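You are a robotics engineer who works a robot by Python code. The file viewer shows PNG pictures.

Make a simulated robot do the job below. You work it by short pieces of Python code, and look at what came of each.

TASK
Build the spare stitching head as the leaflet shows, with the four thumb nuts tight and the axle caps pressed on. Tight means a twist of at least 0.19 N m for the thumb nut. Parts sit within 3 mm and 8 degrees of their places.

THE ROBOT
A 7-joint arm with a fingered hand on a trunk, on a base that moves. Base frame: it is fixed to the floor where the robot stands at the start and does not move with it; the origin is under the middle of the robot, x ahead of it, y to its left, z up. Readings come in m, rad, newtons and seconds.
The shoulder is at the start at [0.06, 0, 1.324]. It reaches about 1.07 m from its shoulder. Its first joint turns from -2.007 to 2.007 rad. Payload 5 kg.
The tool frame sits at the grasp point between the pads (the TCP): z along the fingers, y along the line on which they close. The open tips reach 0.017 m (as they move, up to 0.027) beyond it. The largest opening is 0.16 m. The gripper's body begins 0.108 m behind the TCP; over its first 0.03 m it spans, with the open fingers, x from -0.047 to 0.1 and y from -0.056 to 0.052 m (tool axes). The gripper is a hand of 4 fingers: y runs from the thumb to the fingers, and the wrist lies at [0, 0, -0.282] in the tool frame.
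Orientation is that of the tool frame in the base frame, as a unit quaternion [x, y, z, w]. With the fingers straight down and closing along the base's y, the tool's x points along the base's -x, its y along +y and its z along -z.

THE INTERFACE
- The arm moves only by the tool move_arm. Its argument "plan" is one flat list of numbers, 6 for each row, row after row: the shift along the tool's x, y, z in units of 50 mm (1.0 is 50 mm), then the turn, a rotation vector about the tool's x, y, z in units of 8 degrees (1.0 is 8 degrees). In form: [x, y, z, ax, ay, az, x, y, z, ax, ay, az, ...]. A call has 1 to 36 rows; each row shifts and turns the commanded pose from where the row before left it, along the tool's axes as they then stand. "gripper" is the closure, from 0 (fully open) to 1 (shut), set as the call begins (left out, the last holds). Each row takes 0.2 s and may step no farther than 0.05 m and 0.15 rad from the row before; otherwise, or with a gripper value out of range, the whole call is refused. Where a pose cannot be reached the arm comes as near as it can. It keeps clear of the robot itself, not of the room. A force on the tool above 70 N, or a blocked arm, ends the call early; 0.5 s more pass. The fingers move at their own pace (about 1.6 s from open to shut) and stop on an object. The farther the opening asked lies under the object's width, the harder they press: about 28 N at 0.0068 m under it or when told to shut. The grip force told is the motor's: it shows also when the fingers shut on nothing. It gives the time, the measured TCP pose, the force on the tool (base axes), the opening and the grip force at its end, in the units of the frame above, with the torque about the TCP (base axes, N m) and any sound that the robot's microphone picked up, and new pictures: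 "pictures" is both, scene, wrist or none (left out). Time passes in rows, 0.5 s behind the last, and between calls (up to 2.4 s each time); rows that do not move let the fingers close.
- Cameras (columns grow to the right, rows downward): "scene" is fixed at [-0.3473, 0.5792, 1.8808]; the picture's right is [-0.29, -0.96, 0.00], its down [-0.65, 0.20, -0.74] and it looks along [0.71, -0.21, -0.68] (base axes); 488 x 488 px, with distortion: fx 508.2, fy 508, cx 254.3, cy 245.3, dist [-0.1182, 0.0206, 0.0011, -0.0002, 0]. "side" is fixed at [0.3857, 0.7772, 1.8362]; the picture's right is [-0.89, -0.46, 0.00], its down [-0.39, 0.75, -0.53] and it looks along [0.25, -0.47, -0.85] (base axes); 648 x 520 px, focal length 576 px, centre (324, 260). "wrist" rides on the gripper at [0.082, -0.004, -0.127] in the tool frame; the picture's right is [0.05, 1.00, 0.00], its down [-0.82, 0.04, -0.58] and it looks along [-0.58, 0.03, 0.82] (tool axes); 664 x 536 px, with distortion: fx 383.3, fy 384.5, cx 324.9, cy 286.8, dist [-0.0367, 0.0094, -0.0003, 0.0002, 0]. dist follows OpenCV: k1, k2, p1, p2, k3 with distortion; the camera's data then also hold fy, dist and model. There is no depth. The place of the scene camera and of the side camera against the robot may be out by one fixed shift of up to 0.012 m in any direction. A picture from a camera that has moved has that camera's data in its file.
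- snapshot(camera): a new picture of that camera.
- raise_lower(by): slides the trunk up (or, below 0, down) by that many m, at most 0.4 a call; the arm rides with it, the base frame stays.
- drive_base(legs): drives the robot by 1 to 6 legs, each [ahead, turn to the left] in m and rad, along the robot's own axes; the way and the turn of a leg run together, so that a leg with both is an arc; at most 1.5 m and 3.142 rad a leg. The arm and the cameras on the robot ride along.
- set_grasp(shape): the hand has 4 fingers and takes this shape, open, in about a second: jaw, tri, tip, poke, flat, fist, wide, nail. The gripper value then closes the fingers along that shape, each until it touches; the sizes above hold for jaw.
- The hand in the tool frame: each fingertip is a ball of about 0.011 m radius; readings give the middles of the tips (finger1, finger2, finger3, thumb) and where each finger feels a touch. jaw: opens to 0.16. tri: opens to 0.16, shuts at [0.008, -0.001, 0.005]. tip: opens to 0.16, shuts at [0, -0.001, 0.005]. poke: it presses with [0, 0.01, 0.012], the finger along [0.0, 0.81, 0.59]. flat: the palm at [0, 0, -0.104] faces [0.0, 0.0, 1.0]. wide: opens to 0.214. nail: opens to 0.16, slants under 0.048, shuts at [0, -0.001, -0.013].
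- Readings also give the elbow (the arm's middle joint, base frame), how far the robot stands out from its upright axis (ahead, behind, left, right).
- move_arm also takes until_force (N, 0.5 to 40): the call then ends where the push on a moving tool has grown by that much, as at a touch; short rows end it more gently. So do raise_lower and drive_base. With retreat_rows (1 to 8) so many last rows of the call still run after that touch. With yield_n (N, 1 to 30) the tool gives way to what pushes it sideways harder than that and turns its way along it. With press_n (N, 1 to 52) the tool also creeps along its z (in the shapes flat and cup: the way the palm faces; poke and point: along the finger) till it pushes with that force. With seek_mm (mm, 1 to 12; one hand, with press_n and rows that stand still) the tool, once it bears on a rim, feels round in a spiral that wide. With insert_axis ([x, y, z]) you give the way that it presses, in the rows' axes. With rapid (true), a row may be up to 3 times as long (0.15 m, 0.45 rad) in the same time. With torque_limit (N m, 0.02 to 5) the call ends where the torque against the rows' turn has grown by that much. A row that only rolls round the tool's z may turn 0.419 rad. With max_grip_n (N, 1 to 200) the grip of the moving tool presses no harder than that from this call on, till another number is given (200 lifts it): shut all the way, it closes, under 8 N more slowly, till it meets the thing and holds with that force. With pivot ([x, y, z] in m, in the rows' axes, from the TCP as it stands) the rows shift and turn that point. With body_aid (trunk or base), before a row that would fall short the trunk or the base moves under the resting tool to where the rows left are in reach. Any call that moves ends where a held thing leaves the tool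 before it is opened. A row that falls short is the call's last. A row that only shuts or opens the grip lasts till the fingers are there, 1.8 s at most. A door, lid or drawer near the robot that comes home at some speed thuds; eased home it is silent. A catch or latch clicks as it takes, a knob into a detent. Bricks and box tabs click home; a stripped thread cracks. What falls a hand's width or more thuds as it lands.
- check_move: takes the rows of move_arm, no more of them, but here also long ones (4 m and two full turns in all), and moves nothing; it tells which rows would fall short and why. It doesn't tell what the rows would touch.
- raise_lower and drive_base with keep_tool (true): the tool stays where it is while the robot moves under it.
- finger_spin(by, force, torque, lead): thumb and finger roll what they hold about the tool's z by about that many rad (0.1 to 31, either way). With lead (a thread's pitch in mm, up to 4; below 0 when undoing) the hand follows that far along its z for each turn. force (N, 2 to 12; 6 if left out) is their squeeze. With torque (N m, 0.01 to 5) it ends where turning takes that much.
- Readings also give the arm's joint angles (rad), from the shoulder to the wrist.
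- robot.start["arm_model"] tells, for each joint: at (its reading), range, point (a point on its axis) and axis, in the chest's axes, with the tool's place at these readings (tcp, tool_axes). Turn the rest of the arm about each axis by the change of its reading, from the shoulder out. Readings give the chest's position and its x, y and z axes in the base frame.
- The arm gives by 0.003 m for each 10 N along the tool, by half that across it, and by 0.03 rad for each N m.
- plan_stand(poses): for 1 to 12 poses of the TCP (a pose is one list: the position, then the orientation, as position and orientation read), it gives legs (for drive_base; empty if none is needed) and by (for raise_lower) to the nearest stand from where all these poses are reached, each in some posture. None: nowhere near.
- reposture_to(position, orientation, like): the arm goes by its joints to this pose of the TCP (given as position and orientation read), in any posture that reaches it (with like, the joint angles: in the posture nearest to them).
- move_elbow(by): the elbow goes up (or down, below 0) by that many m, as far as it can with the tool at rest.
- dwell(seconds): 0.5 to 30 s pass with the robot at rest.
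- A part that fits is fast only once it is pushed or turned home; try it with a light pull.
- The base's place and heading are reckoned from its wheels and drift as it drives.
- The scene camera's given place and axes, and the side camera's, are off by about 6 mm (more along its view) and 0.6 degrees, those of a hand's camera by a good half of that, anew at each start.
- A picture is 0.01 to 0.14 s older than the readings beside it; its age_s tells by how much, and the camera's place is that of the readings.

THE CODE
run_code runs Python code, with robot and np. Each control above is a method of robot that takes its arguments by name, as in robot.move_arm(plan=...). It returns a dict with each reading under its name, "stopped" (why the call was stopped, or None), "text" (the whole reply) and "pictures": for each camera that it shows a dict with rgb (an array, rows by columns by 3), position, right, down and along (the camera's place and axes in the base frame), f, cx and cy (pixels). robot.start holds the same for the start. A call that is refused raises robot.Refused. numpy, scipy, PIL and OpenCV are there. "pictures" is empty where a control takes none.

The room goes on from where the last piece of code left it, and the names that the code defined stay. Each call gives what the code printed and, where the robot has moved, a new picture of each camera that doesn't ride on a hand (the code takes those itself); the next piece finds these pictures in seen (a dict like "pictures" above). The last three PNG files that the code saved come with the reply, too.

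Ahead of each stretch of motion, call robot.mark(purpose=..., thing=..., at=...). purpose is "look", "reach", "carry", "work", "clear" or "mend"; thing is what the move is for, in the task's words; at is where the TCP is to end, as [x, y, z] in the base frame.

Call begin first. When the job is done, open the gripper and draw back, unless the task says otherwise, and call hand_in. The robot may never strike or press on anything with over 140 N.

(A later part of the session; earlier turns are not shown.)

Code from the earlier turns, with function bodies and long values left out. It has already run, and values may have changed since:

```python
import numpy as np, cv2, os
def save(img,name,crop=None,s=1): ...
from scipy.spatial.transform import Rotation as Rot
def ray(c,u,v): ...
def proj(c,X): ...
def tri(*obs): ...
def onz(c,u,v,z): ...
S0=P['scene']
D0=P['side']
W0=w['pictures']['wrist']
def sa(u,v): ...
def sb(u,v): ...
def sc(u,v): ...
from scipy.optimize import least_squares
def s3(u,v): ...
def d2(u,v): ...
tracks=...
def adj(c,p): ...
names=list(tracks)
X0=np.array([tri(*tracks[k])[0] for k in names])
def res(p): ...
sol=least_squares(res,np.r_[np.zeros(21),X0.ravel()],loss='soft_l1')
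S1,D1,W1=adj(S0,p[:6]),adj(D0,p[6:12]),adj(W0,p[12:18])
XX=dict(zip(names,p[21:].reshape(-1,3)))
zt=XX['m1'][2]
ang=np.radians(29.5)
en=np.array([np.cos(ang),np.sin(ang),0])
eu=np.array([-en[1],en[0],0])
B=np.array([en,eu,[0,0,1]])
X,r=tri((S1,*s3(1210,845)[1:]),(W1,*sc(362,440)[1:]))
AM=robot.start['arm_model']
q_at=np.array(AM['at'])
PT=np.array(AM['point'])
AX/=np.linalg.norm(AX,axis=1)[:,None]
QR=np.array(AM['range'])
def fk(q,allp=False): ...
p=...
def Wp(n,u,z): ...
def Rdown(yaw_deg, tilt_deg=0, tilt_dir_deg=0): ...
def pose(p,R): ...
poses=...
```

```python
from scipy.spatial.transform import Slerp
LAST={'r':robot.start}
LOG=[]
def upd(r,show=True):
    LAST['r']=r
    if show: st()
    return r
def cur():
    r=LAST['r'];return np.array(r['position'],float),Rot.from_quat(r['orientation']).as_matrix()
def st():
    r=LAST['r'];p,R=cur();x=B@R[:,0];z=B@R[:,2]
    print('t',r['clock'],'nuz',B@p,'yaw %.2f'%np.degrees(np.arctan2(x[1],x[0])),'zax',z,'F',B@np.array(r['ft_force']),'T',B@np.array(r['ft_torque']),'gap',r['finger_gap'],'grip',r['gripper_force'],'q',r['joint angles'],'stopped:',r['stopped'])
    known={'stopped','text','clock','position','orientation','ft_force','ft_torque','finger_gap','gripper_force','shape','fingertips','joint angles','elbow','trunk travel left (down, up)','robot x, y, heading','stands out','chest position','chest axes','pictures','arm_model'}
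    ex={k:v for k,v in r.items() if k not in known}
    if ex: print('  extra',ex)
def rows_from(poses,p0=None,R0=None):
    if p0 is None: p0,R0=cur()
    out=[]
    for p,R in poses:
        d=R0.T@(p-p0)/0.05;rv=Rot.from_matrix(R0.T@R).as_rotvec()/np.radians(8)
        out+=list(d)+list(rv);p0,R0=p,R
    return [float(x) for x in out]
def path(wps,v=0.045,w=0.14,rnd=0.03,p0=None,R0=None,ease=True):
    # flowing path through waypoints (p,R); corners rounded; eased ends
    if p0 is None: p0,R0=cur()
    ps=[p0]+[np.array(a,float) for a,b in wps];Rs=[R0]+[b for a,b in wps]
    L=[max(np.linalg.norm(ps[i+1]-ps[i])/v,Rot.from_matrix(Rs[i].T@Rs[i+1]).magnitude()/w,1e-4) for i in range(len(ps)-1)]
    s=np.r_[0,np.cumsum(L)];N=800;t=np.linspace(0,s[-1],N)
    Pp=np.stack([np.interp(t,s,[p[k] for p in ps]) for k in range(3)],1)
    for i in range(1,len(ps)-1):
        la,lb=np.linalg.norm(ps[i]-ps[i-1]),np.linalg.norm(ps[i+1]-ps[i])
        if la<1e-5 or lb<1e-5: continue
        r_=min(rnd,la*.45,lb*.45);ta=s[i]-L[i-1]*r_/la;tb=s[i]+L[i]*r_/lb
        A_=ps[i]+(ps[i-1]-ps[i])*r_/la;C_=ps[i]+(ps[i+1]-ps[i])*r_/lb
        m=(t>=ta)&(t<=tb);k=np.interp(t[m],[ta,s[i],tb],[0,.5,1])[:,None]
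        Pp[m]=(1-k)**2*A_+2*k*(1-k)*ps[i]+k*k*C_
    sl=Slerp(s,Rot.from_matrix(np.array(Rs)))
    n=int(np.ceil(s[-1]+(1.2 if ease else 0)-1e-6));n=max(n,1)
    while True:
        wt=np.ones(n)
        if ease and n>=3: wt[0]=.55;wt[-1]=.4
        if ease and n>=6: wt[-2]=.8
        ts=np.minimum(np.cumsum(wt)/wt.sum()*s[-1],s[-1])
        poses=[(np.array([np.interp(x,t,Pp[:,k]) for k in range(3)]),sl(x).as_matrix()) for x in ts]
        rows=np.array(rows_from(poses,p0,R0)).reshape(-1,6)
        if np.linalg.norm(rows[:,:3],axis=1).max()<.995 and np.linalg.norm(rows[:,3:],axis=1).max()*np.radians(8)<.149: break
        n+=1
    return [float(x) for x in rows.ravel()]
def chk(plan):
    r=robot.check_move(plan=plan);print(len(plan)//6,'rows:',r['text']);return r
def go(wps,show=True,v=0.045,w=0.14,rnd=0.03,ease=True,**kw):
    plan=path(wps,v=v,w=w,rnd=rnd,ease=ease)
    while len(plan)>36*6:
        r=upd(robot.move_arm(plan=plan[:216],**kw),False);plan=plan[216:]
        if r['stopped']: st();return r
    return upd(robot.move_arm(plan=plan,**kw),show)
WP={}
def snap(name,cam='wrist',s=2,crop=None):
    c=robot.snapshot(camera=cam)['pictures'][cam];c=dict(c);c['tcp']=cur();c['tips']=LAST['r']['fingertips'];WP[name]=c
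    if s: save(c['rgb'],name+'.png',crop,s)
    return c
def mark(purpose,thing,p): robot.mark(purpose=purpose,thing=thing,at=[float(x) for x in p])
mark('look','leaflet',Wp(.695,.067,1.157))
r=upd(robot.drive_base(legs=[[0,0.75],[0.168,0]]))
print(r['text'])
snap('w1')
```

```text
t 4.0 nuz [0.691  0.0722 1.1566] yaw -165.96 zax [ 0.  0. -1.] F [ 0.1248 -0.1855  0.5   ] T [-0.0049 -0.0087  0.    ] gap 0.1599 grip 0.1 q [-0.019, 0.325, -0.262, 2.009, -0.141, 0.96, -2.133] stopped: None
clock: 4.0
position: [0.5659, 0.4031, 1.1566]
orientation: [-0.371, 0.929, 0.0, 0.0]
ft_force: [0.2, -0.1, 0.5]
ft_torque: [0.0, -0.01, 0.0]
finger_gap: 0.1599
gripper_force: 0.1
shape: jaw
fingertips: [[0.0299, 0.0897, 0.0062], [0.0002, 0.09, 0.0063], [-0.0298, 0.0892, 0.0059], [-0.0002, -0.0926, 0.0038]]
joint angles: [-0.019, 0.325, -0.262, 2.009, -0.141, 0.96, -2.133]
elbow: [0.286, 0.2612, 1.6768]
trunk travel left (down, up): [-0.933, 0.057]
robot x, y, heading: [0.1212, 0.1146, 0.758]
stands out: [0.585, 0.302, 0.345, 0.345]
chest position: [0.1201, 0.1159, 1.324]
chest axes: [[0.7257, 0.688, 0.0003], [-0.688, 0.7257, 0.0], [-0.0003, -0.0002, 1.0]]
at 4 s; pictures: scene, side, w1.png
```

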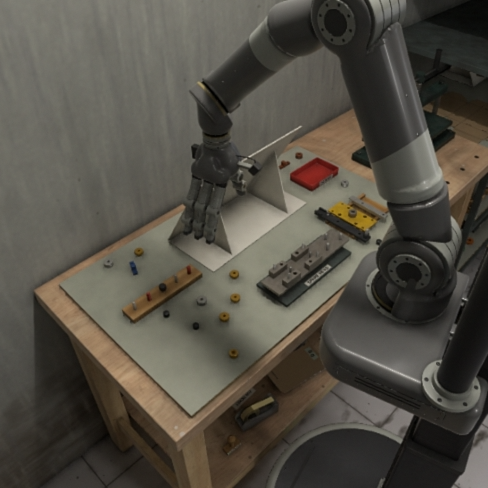

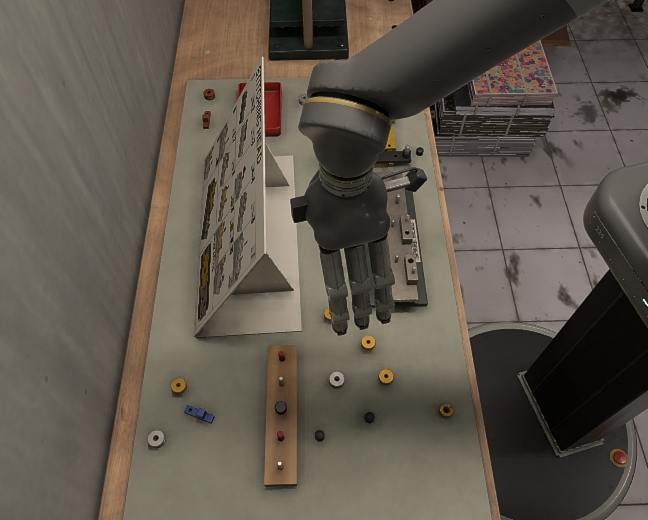

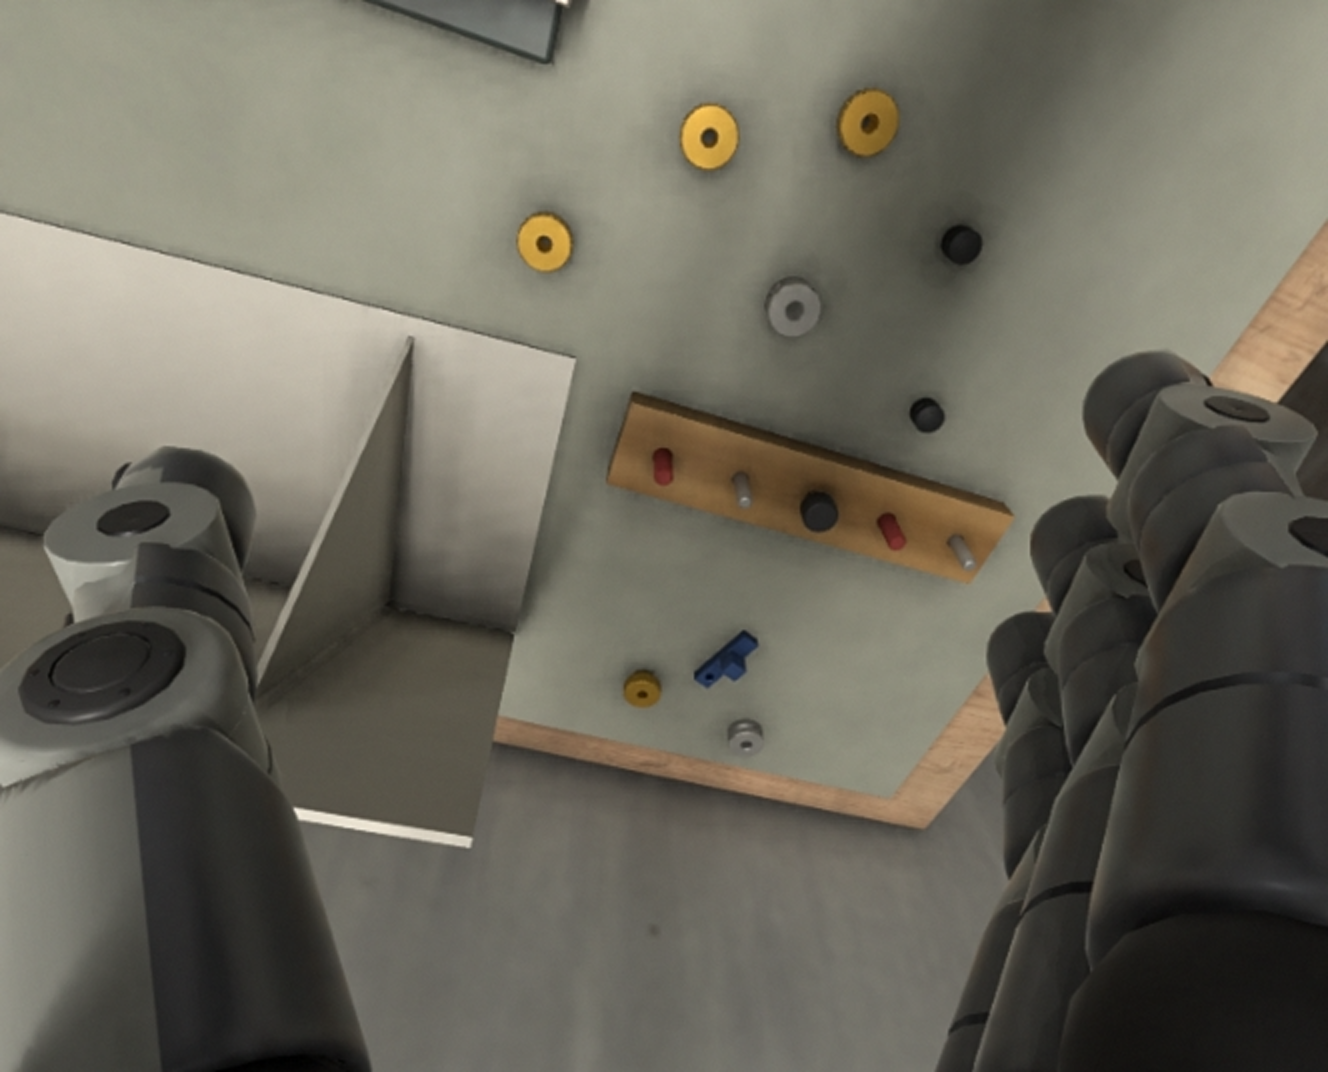

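```python
def wv(name,u,v,s=2,crop=(0,0)): return (WP[name],crop[0]+(u+.5)/s-.5,crop[1]+(v+.5)/s-.5)
for k,uv in dict(ltn=(472,842),lfn=(576,357),n1=(544,243),n2=(709,138),n3=(870,122),n4=(642,694),r1=(794,310),r2=(746,745)).items():
    print(k,B@onz(*wv('w1',*uv),XX[k][2]),B@XX[k])
print('bench back',B@onz(*wv('w1',495,742),.895),B@onz(*wv('w1',926,828),.895))
wps=[(Wp(.70,.06,1.215),Rdown(-150)),(Wp(.80,.02,1.215),Rdown(-60)),(Wp(.895,-.01,1.215),Rdown(0)),(Wp(.905,-.02,1.16),Rdown(0))]
plan=path(wps);chk(plan)
def ik(p,R,q0,chest=None):
    r=LAST['r'];C=np.array(r['chest axes']).T;c=np.array(r['chest position'])
    pl=C.T@(p-c);Rl=C.T@R
    def f(q):
        a,b=fk(q);return np.r_[(a-pl)*10,Rot.from_matrix(Rl.T@b).as_rotvec()*3,(q-q0)*0.02]
    s=least_squares(f,np.clip(q0,QR[:,0]+1e-3,QR[:,1]-1e-3),bounds=(QR[:,0],QR[:,1]));return s.x,np.linalg.norm(s.fun[:3])/10
q=np.array(LAST['r']['joint angles'])
for p,R in wps:
    q,e=ik(p,R,q);print(q,e)
```

```text
ltn [0.7976 0.054  1.1579] [0.7916 0.0481 1.1579]
lfn [0.7549 0.0514 0.8973] [0.7509 0.0481 0.8973]
n1 [0.7019 0.0243 0.9109] [0.6975 0.0213 0.9109]
n2 [0.6394 0.0829 0.9108] [0.6345 0.0794 0.9108]
n3 [0.6134 0.1465 0.9108] [0.6091 0.1428 0.9108]
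n4 [0.9614 0.1486 0.9111] [0.9568 0.1462 0.9111]
r1 [0.6973 0.1472 0.9079] [0.6924 0.1432 0.9079]
r2 [0.9913 0.2353 0.9076] [0.9854 0.2318 0.9076]
bench back [1.0552 0.0628 0.895 ] [1.0546 0.4196 0.895 ]
24 rows: would fall short: row 11, 12, 13, 14, 15, 16, 17, 18, 19, 20, 21, 22 (row 11: joint 7 at its end (1 is at the shoulder); short by 0.006 m and 0.087 rad; another posture of the arm reaches the last pose; with body_aid the robot looks for a place from which the rows are in reach)
fingertips at the last pose, as now bent (base frame): [[0.869, 0.364, 1.155], [0.843, 0.349, 1.155], [0.817, 0.335, 1.155], [0.753, 0.508, 1.157]]
[ 0.0264  0.2594 -0.2389  1.926  -0.2335  1.1308 -2.4575] 5.406277952026979e-06
[ 1.2297  0.9046  1.4394  1.9205 -1.5698  1.3707 -3.002 ] 0.04948125250781978
[ 0.4193  0.7523  0.1395  1.137  -2.8075 -1.4947 -1.1793] 6.685044627948907e-05
[ 0.425   0.8307  0.1285  1.1399 -2.8483 -1.3922 -1.2296] 1.7830386561889436e-06
at 4 s; pictures: scene, side
```

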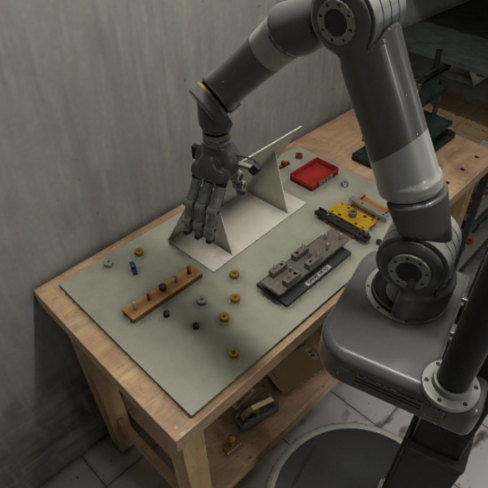

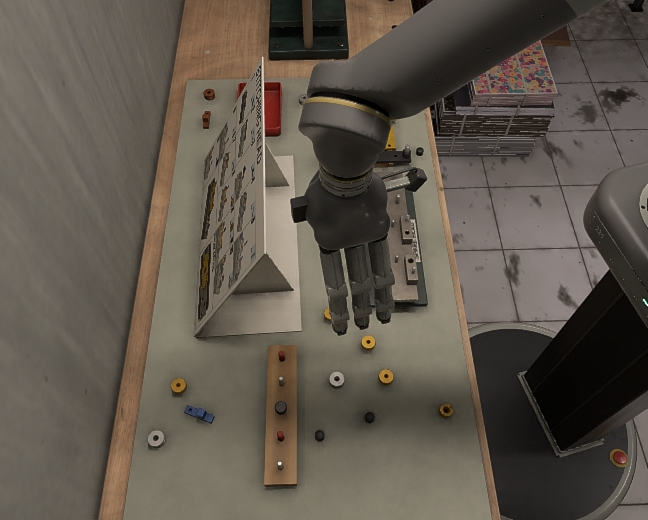

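```python
wps=[(Wp(.70,.06,1.21),Rdown(165)),(Wp(.80,.02,1.215),Rdown(85)),(Wp(.90,-.01,1.205),Rdown(15)),(Wp(.912,-.025,1.14),Rdown(0))]
plan=path(wps);r=chk(plan)
if 'fall short' not in r['text']:
    mark('look','leaflet',wps[-1][0]);go(wps);snap('l1')
```

```text
26 rows: every row is in reach
fingertips at the last pose, as now bent (base frame): [[0.878, 0.363, 1.135], [0.851, 0.348, 1.135], [0.825, 0.333, 1.135], [0.762, 0.507, 1.137]]
t 9.7 nuz [ 0.912  -0.0252  1.1419] yaw -0.07 zax [-0.0005 -0.0019 -1.    ] F [0.5451 0.1512 0.5   ] T [-0.0284 -0.0299  0.01  ] gap 0.1599 grip 0.0 q [-0.07, 1.033, -0.885, 1.117, 0.302, 1.553, 0.627] stopped: None
  extra {"joints allow a turn about the tool's z of": [3.316, -4.189]}
at 10 s; pictures: scene, side, l1.png
```

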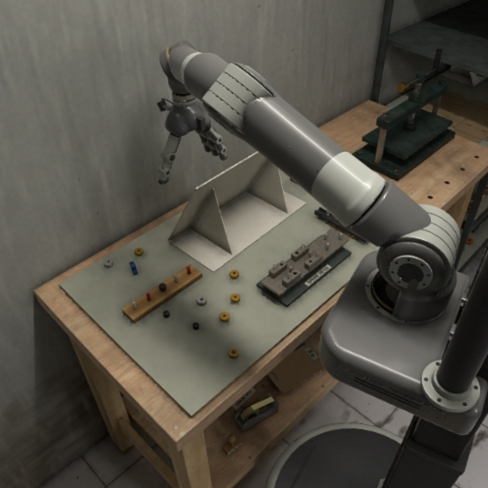

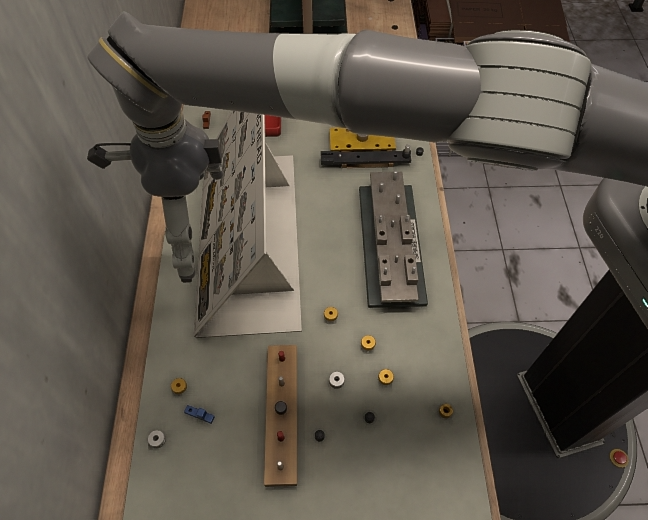

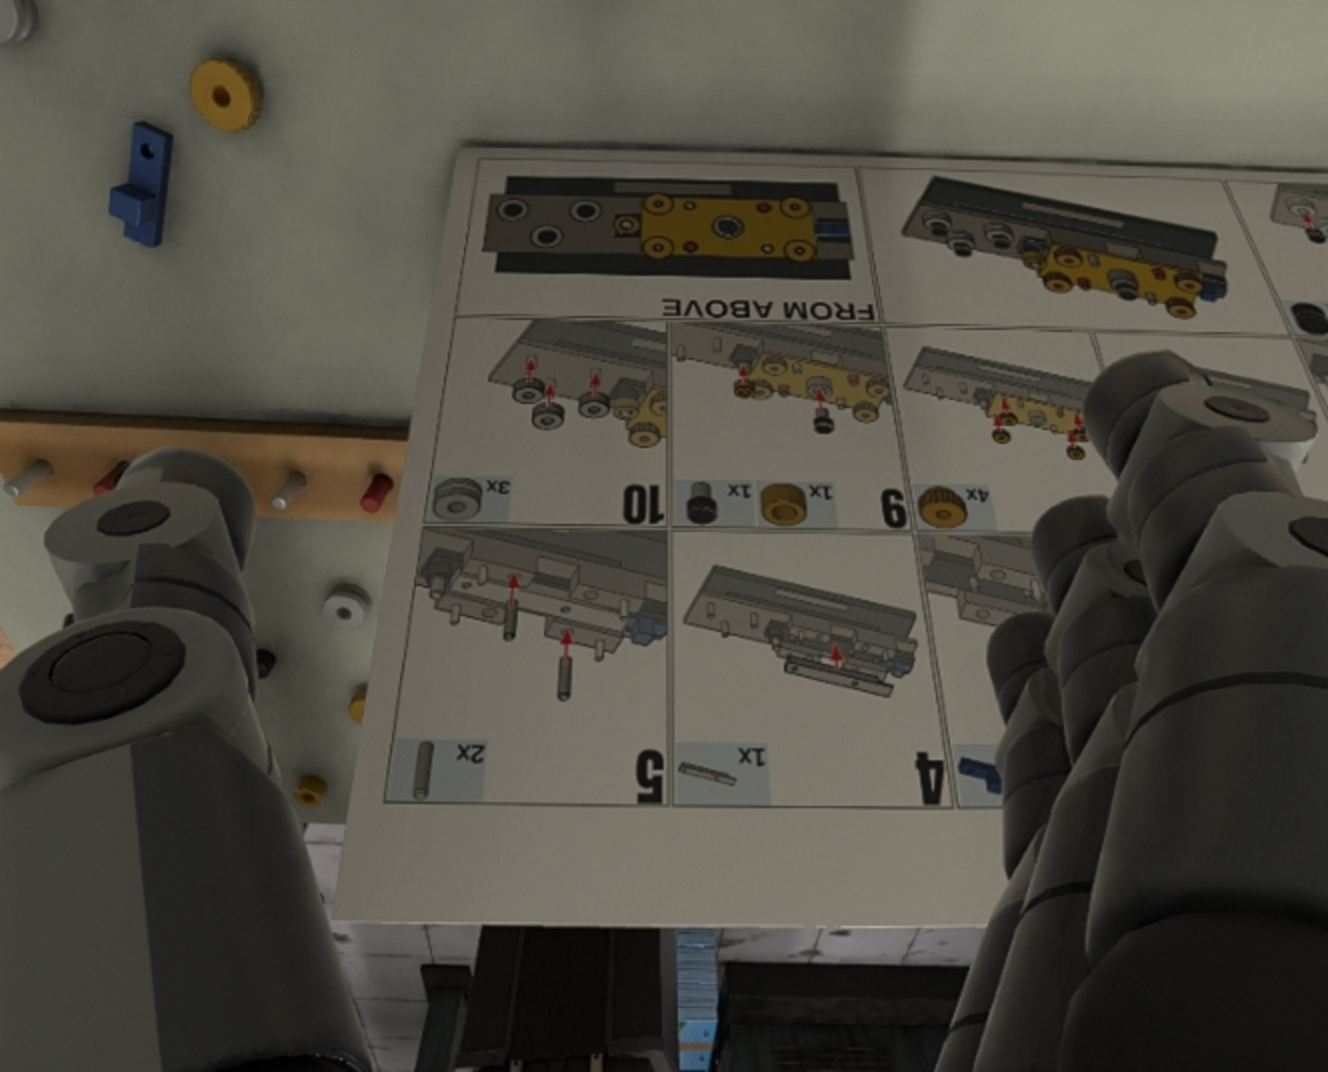

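```python
wps=[(Wp(.922,-.215,1.125),Rdown(0))]
r=chk(path(wps))
if 'fall short' not in r['text']:
    mark('look','leaflet',wps[-1][0]);go(wps);snap('l2')
def rectleaf(name,x0=0,x1=.42,y0=0,y1=.30,ppm=3200):
    TR=Wp(.797,.054,1.158);TL=Wp(.812,-.363,1.158);BR=Wp(.946,.060,.900)
    ex=(TR-TL)/np.linalg.norm(TR-TL);ey=BR-TR;ey-=ex*(ey@ex);ey/=np.linalg.norm(ey)
    xs=np.arange(x0,x1,1/ppm);ys=np.arange(y0,y1,1/ppm);gx,gy=np.meshgrid(xs,ys)
    uv=proj(WP[name],(TL+gx[...,None]*ex+gy[...,None]*ey).reshape(-1,3)).reshape(*gx.shape,2).astype(np.float32)
    im=cv2.remap(WP[name]['rgb'],uv[...,0],uv[...,1],cv2.INTER_LANCZOS4)
    return np.clip(im.astype(float)*1.7,0,255).astype(np.uint8)
save(rectleaf('l1',.2,.43,.02,.31,5000),'a.png');save(rectleaf('l2',0,.28,.02,.31,5000),'b.png')
```

```text
6 rows: every row is in reach
fingertips at the last pose, as now bent (base frame): [[0.98, 0.203, 1.118], [0.954, 0.188, 1.118], [0.928, 0.173, 1.118], [0.864, 0.346, 1.12]]
t 11.3 nuz [ 0.9215 -0.2166  1.1228] yaw 0.05 zax [-0.0019  0.0005 -1.    ] F [-0.9162 -0.4008 -0.6   ] T [ 0.0125 -0.0186  0.03  ] gap 0.1599 grip 0.0 q [0.351, 1.203, -0.813, 0.721, 0.236, 1.702, 0.44] stopped: None
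  extra {"joints allow a turn about the tool's z of": [2.793, -3.665]}
at 11 s; pictures: scene, side, l2.png, a.png, b.png
```

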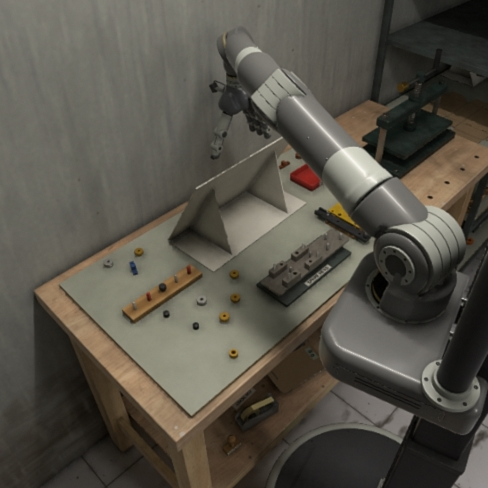

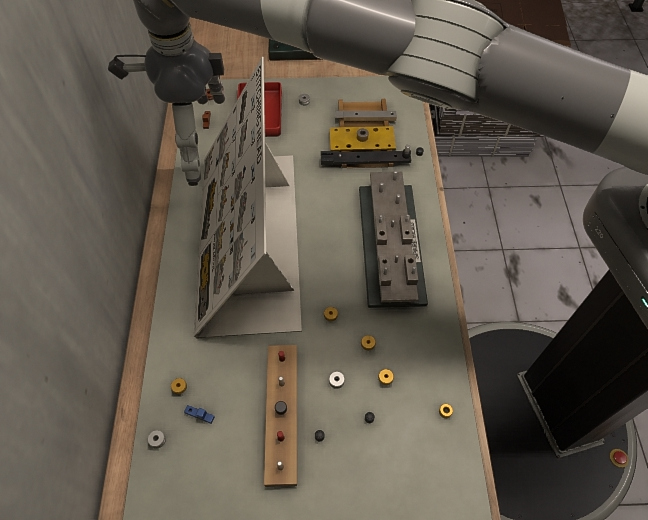

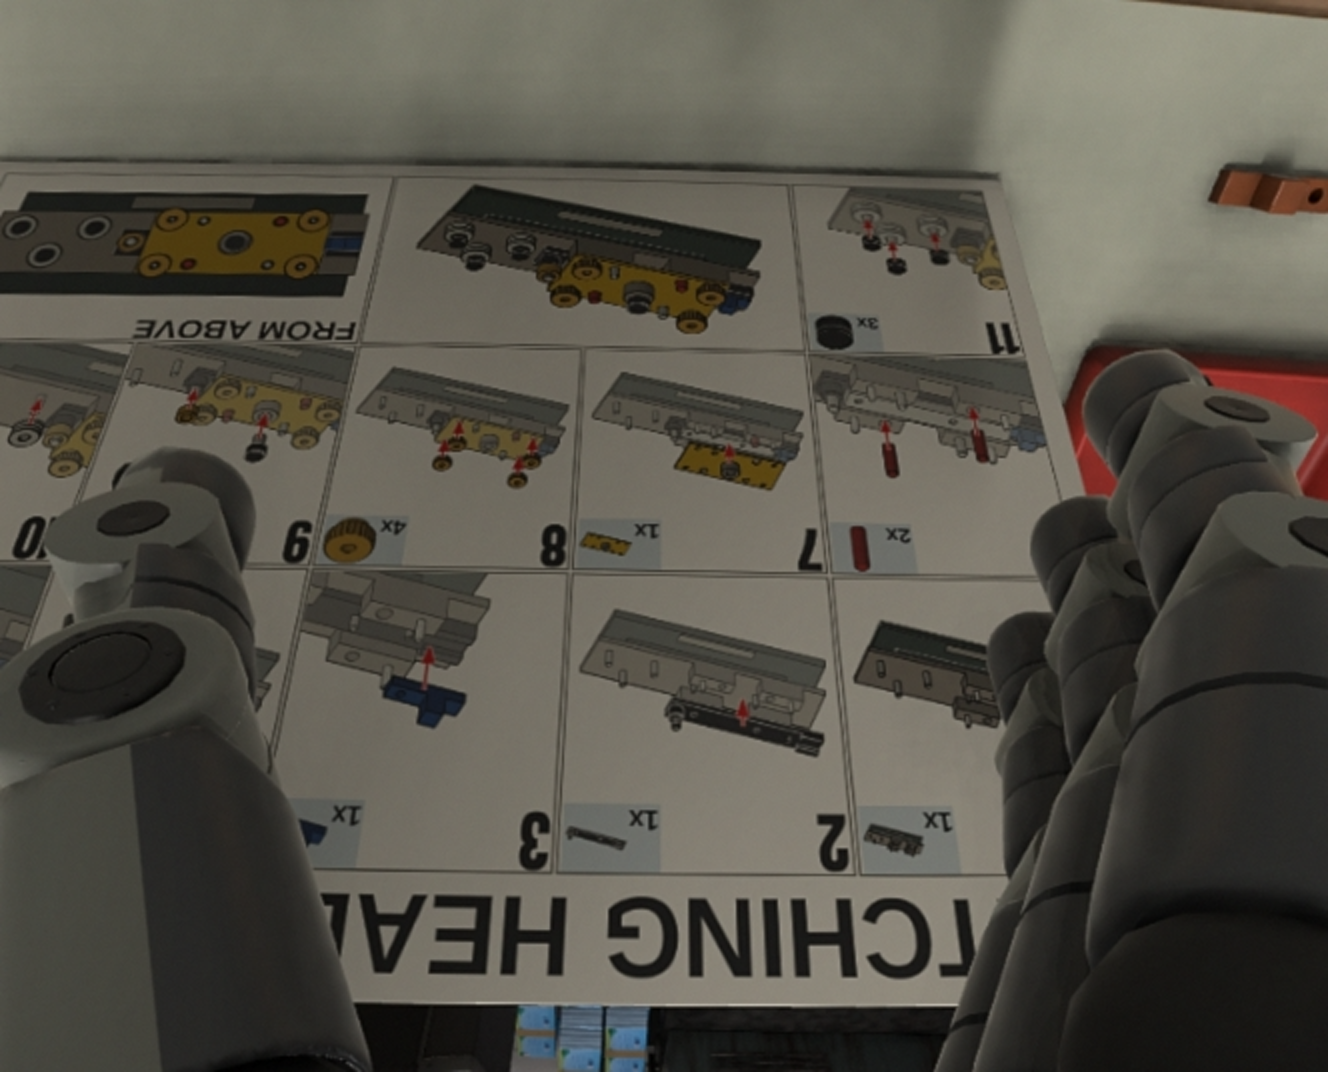

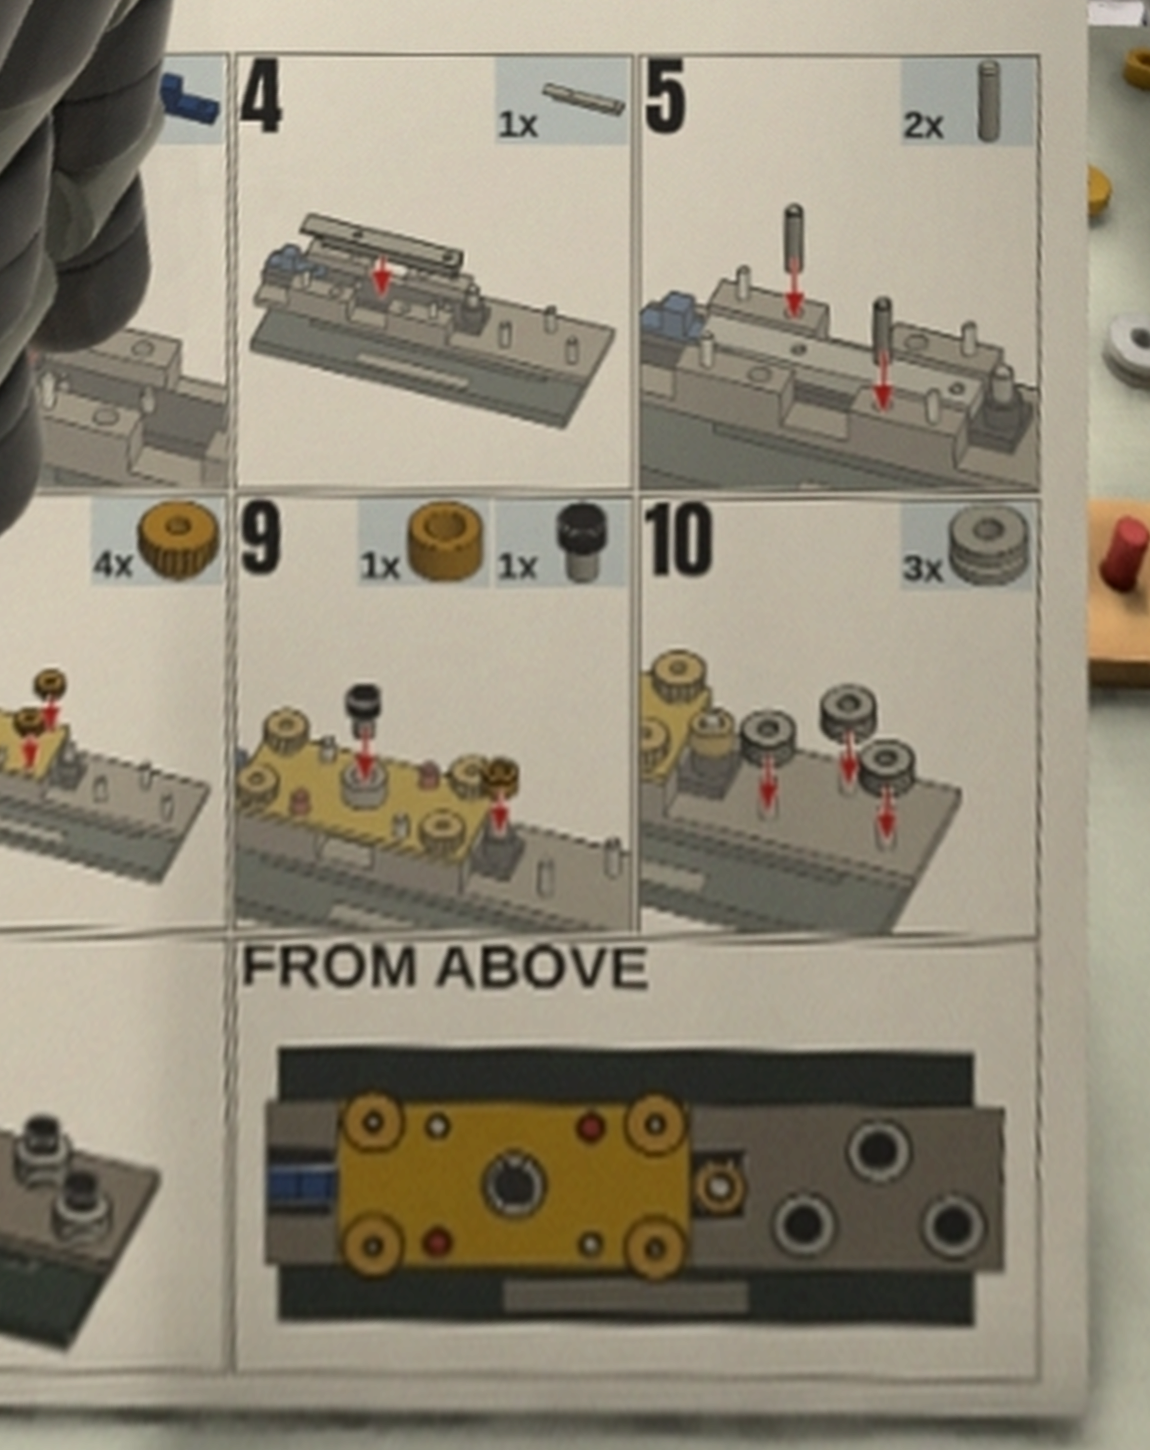

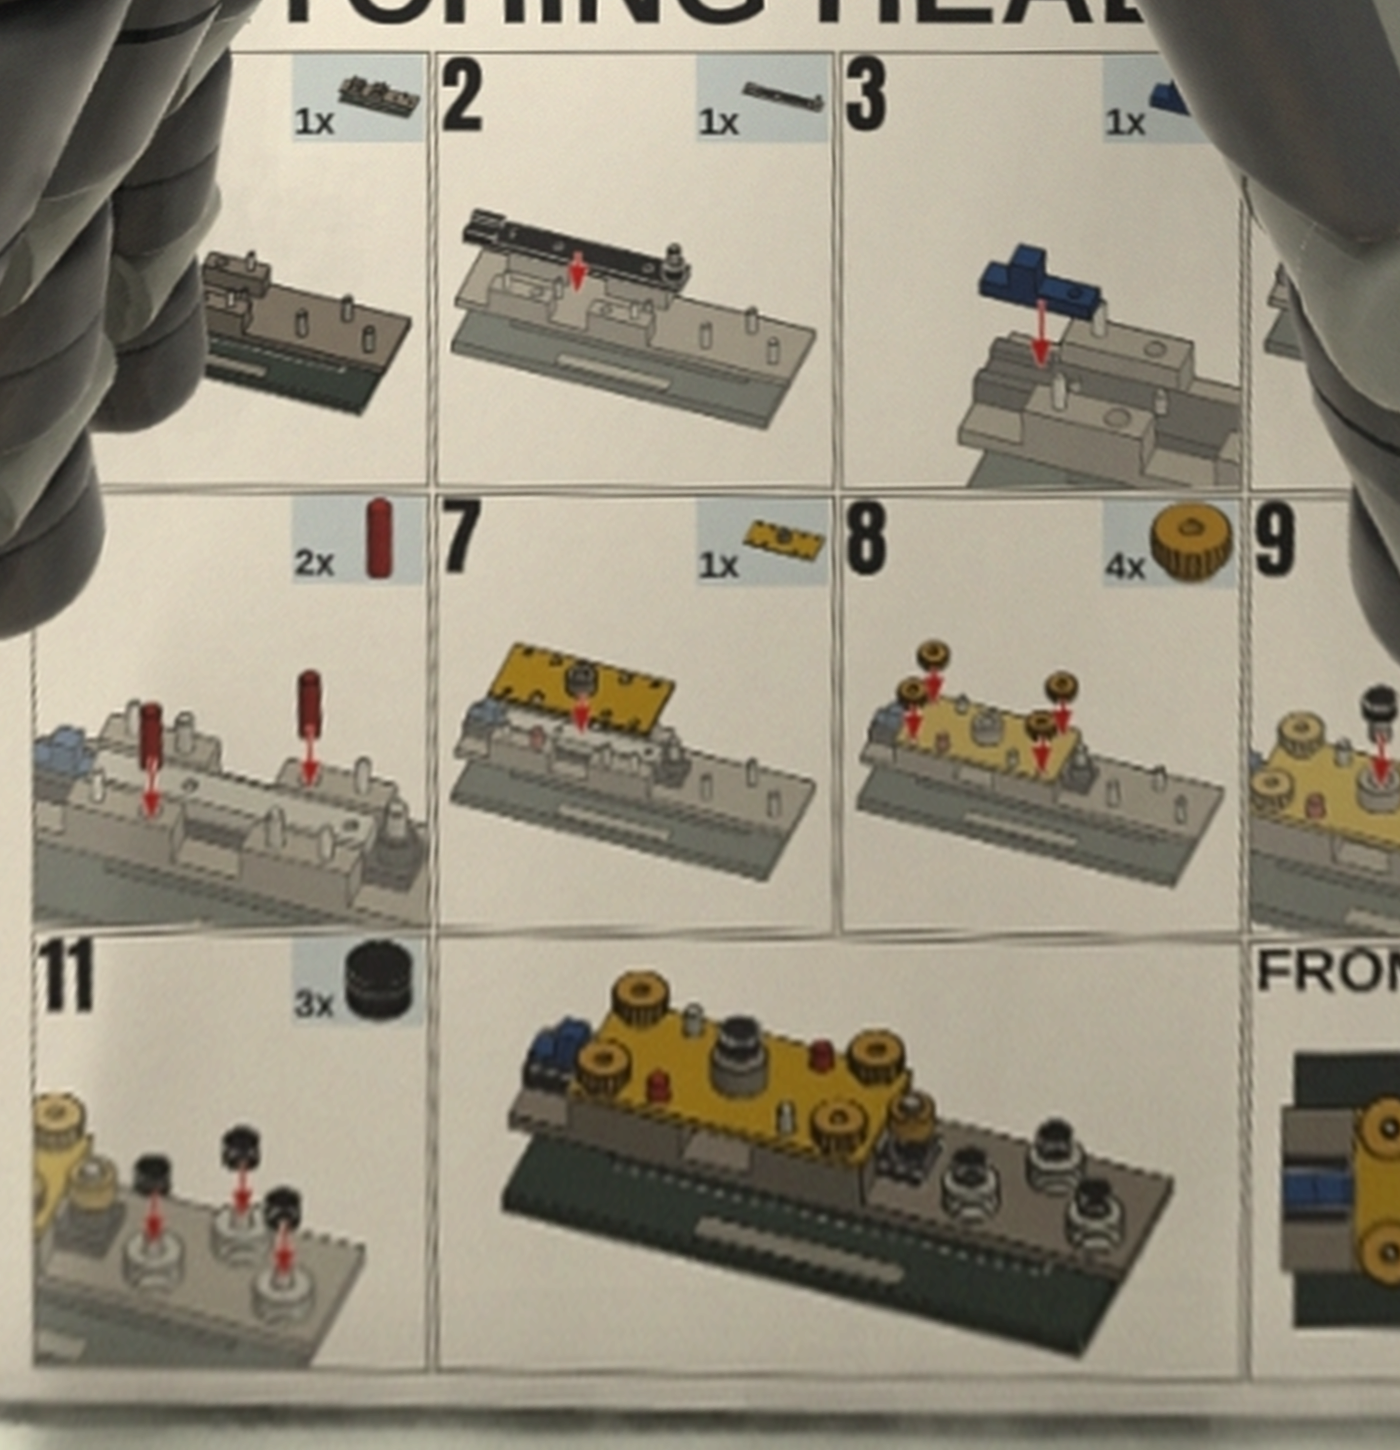

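```python
save(rectleaf('l2',.085,.26,.03,.115,8500),'a.png');save(rectleaf('l1',.245,.41,.03,.12,9000),'b.png')
save(W0['rgb'],'c.png',(235,190,455,370),6)
```

```text
at 11 s; pictures: a.png, b.png, c.png
```

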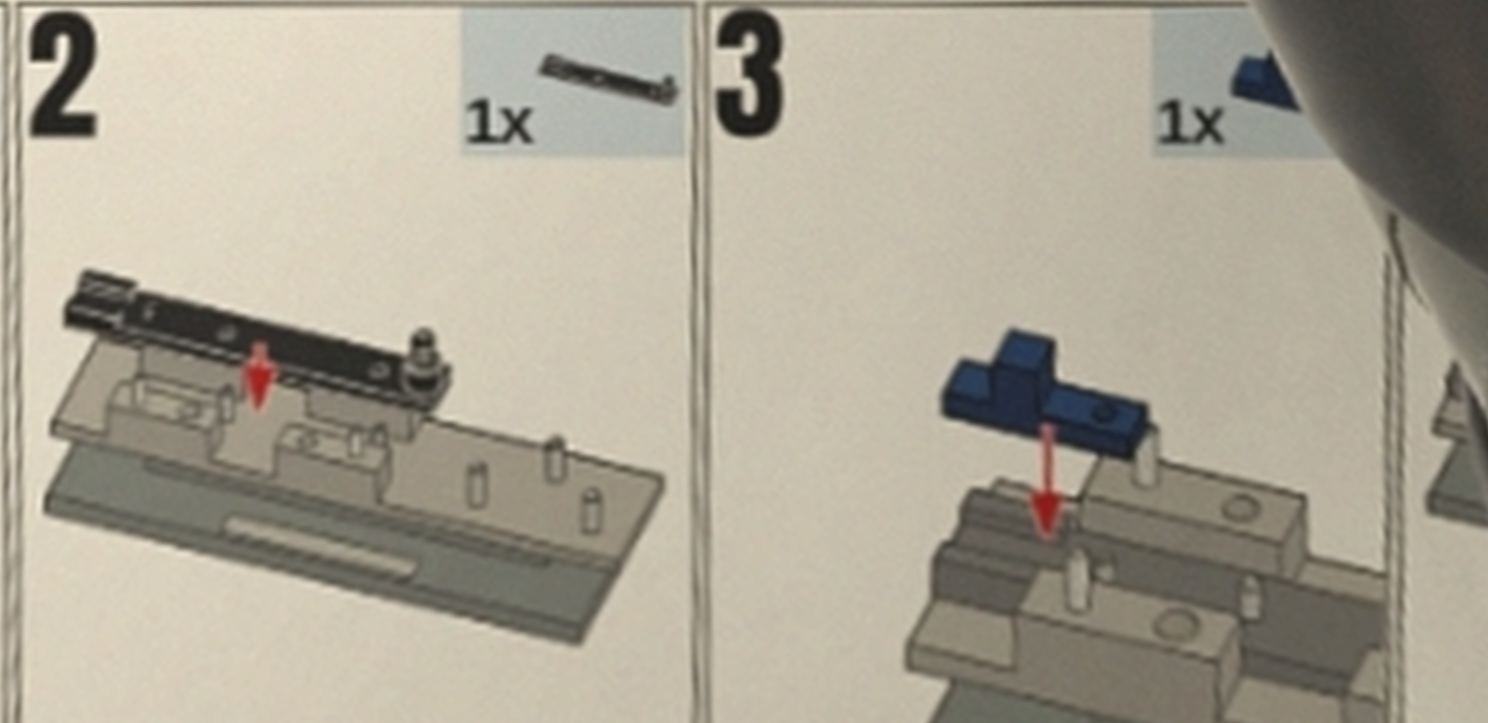

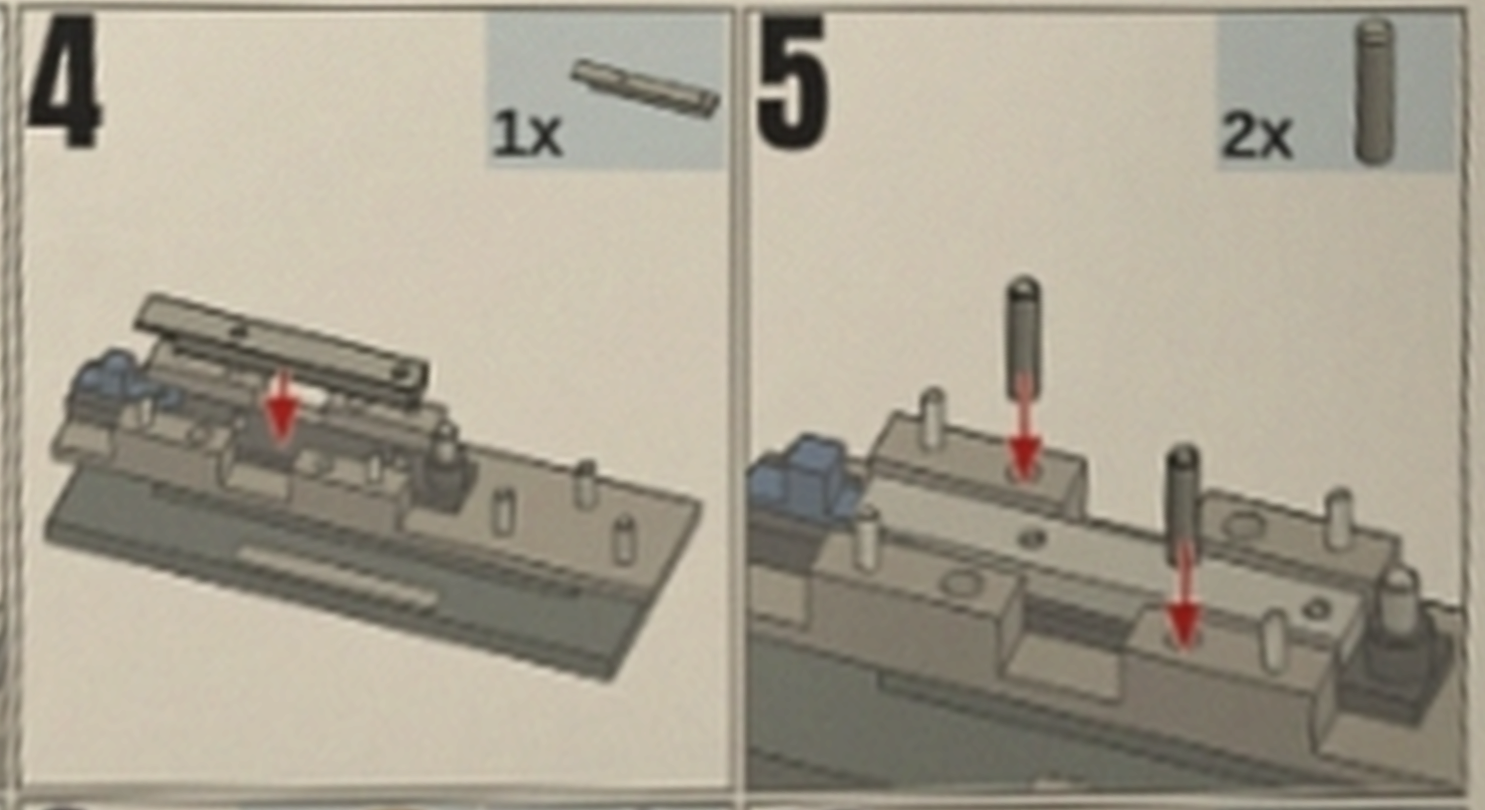

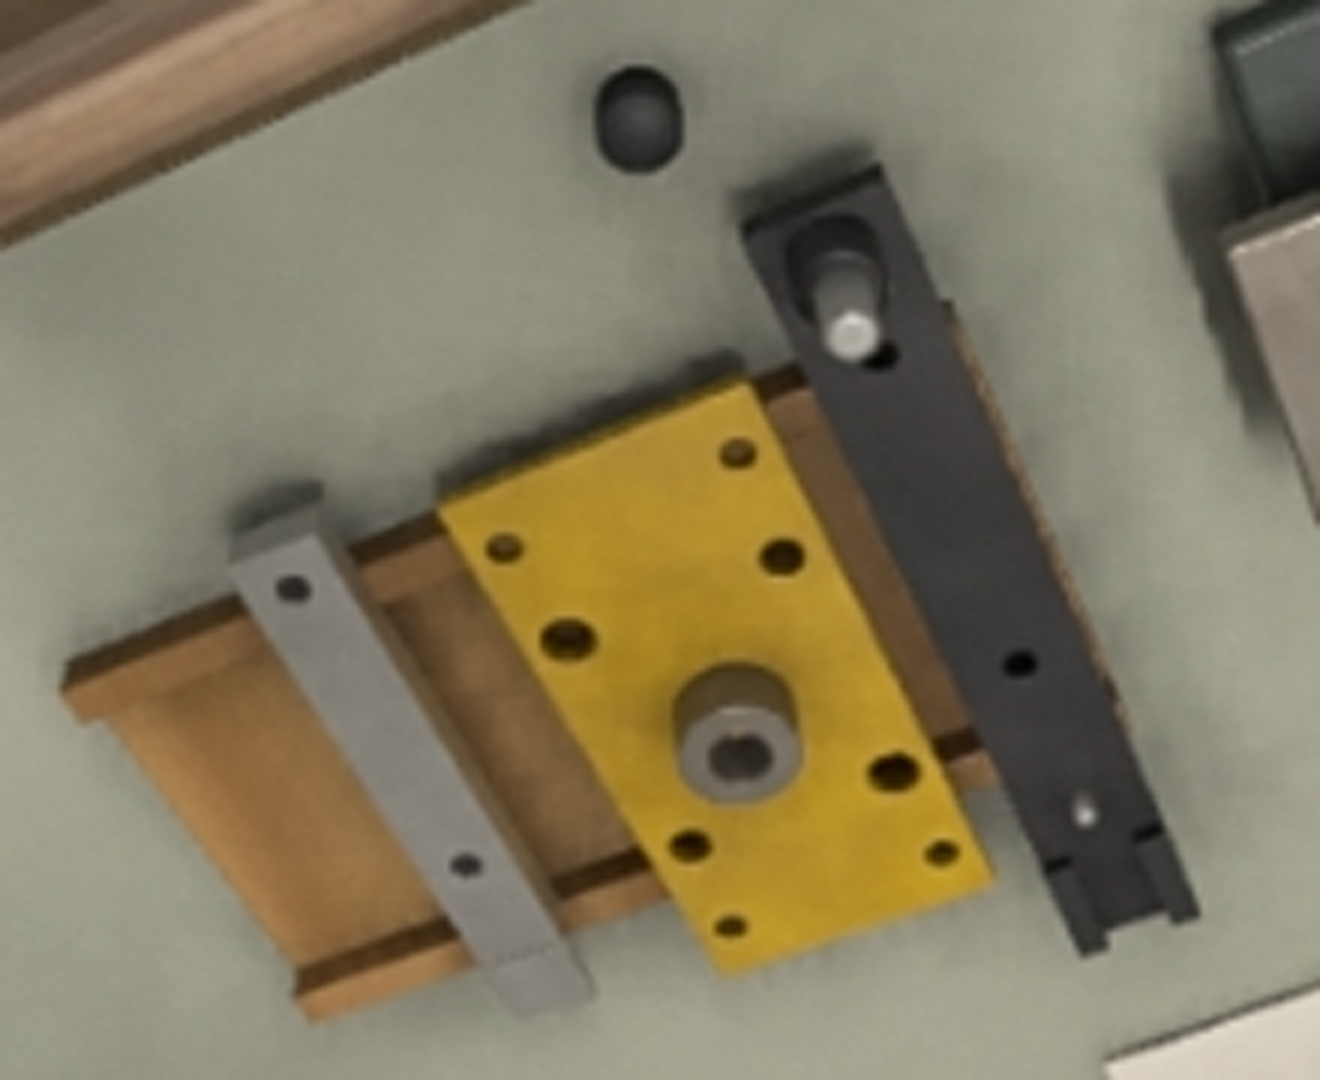

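```python
def camR(c): 
    M=np.stack([c['right'],c['down'],c['along']],1);U,_,V=np.linalg.svd(M);return U@V
wps=[(Wp(.915,-.22,1.21),Rdown(0)),(Wp(.68,-.22,1.215),Rdown(0)),(Wp(.60,-.24,1.08),Rdown(0))]
r=chk(path(wps))
if 'fall short' not in r['text']:
    mark('reach','black bar',wps[-1][0]);go(wps);snap('h1')
W0['tcp']=(np.array(robot.start['position']),Rot.from_quat(robot.start['orientation']).as_matrix())
for k,c in [('w0',W0)]+list(WP.items()):
    p,R=c['tcp'];print(k,R.T@(c['position']-p),np.degrees(Rot.from_matrix(R.T@camR(c)).as_rotvec()))
print(LAST['r']['text'])
```

```text
12 rows: every row is in reach
fingertips at the last pose, as now bent (base frame): [[0.711, 0.024, 1.075], [0.685, 0.01, 1.074], [0.659, -0.005, 1.074], [0.596, 0.168, 1.077]]
t 14.2 nuz [ 0.6003 -0.2382  1.081 ] yaw 0.05 zax [ 0.0005  0.0019 -1.    ] F [ 0.1134 -0.4088 -0.6   ] T [ 0.011   0.0397 -0.05  ] gap 0.1599 grip 0.0 q [0.145, 0.686, -0.93, 2.021, 0.508, 0.965, 0.033] stopped: None
  extra {"joints allow a turn about the tool's z of": [4.363, -4.363]}
w0 [ 0.0833 -0.0037 -0.1262] [-28.0488 -26.6389  84.1216]
w1 [ 0.0819 -0.0041 -0.1283] [-28.137  -26.7604  84.1325]
l1 [ 0.0802 -0.0041 -0.1266] [-28.1864 -26.8434  84.0536]
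l2 [ 0.0823 -0.0047 -0.1282] [-28.1183 -26.8192  84.194 ]
h1 [ 0.0818 -0.0043 -0.1275] [-28.1107 -26.7687  84.1434]
clock: 14.2
position: [0.6398, 0.0883, 1.081]
orientation: [0.967, 0.255, 0.0, -0.001]
ft_force: [0.3, -0.3, -0.6]
ft_torque: [-0.01, 0.04, -0.05]
finger_gap: 0.1599
gripper_force: 0.0
shape: jaw
fingertips: [[0.0299, 0.0897, 0.0062], [0.0002, 0.09, 0.0063], [-0.0298, 0.0892, 0.0059], [-0.0002, -0.0926, 0.0038]]
joint angles: [0.145, 0.686, -0.93, 2.021, 0.508, 0.965, 0.033]
elbow: [0.3999, 0.2822, 1.6096]
joints allow a turn about the tool's z of: [4.363, -4.363]
trunk travel left (down, up): [-0.933, 0.057]
robot x, y, heading: [0.1211, 0.1146, 0.758]
stands out: [0.465, 0.302, 0.345, 0.486]
chest position: [0.1205, 0.116, 1.3242]
chest axes: [[0.7257, 0.688, -0.0001], [-0.688, 0.7257, 0.0001], [0.0001, 0.0, 1.0]]
at 14 s; pictures: scene, side, h1.png
```

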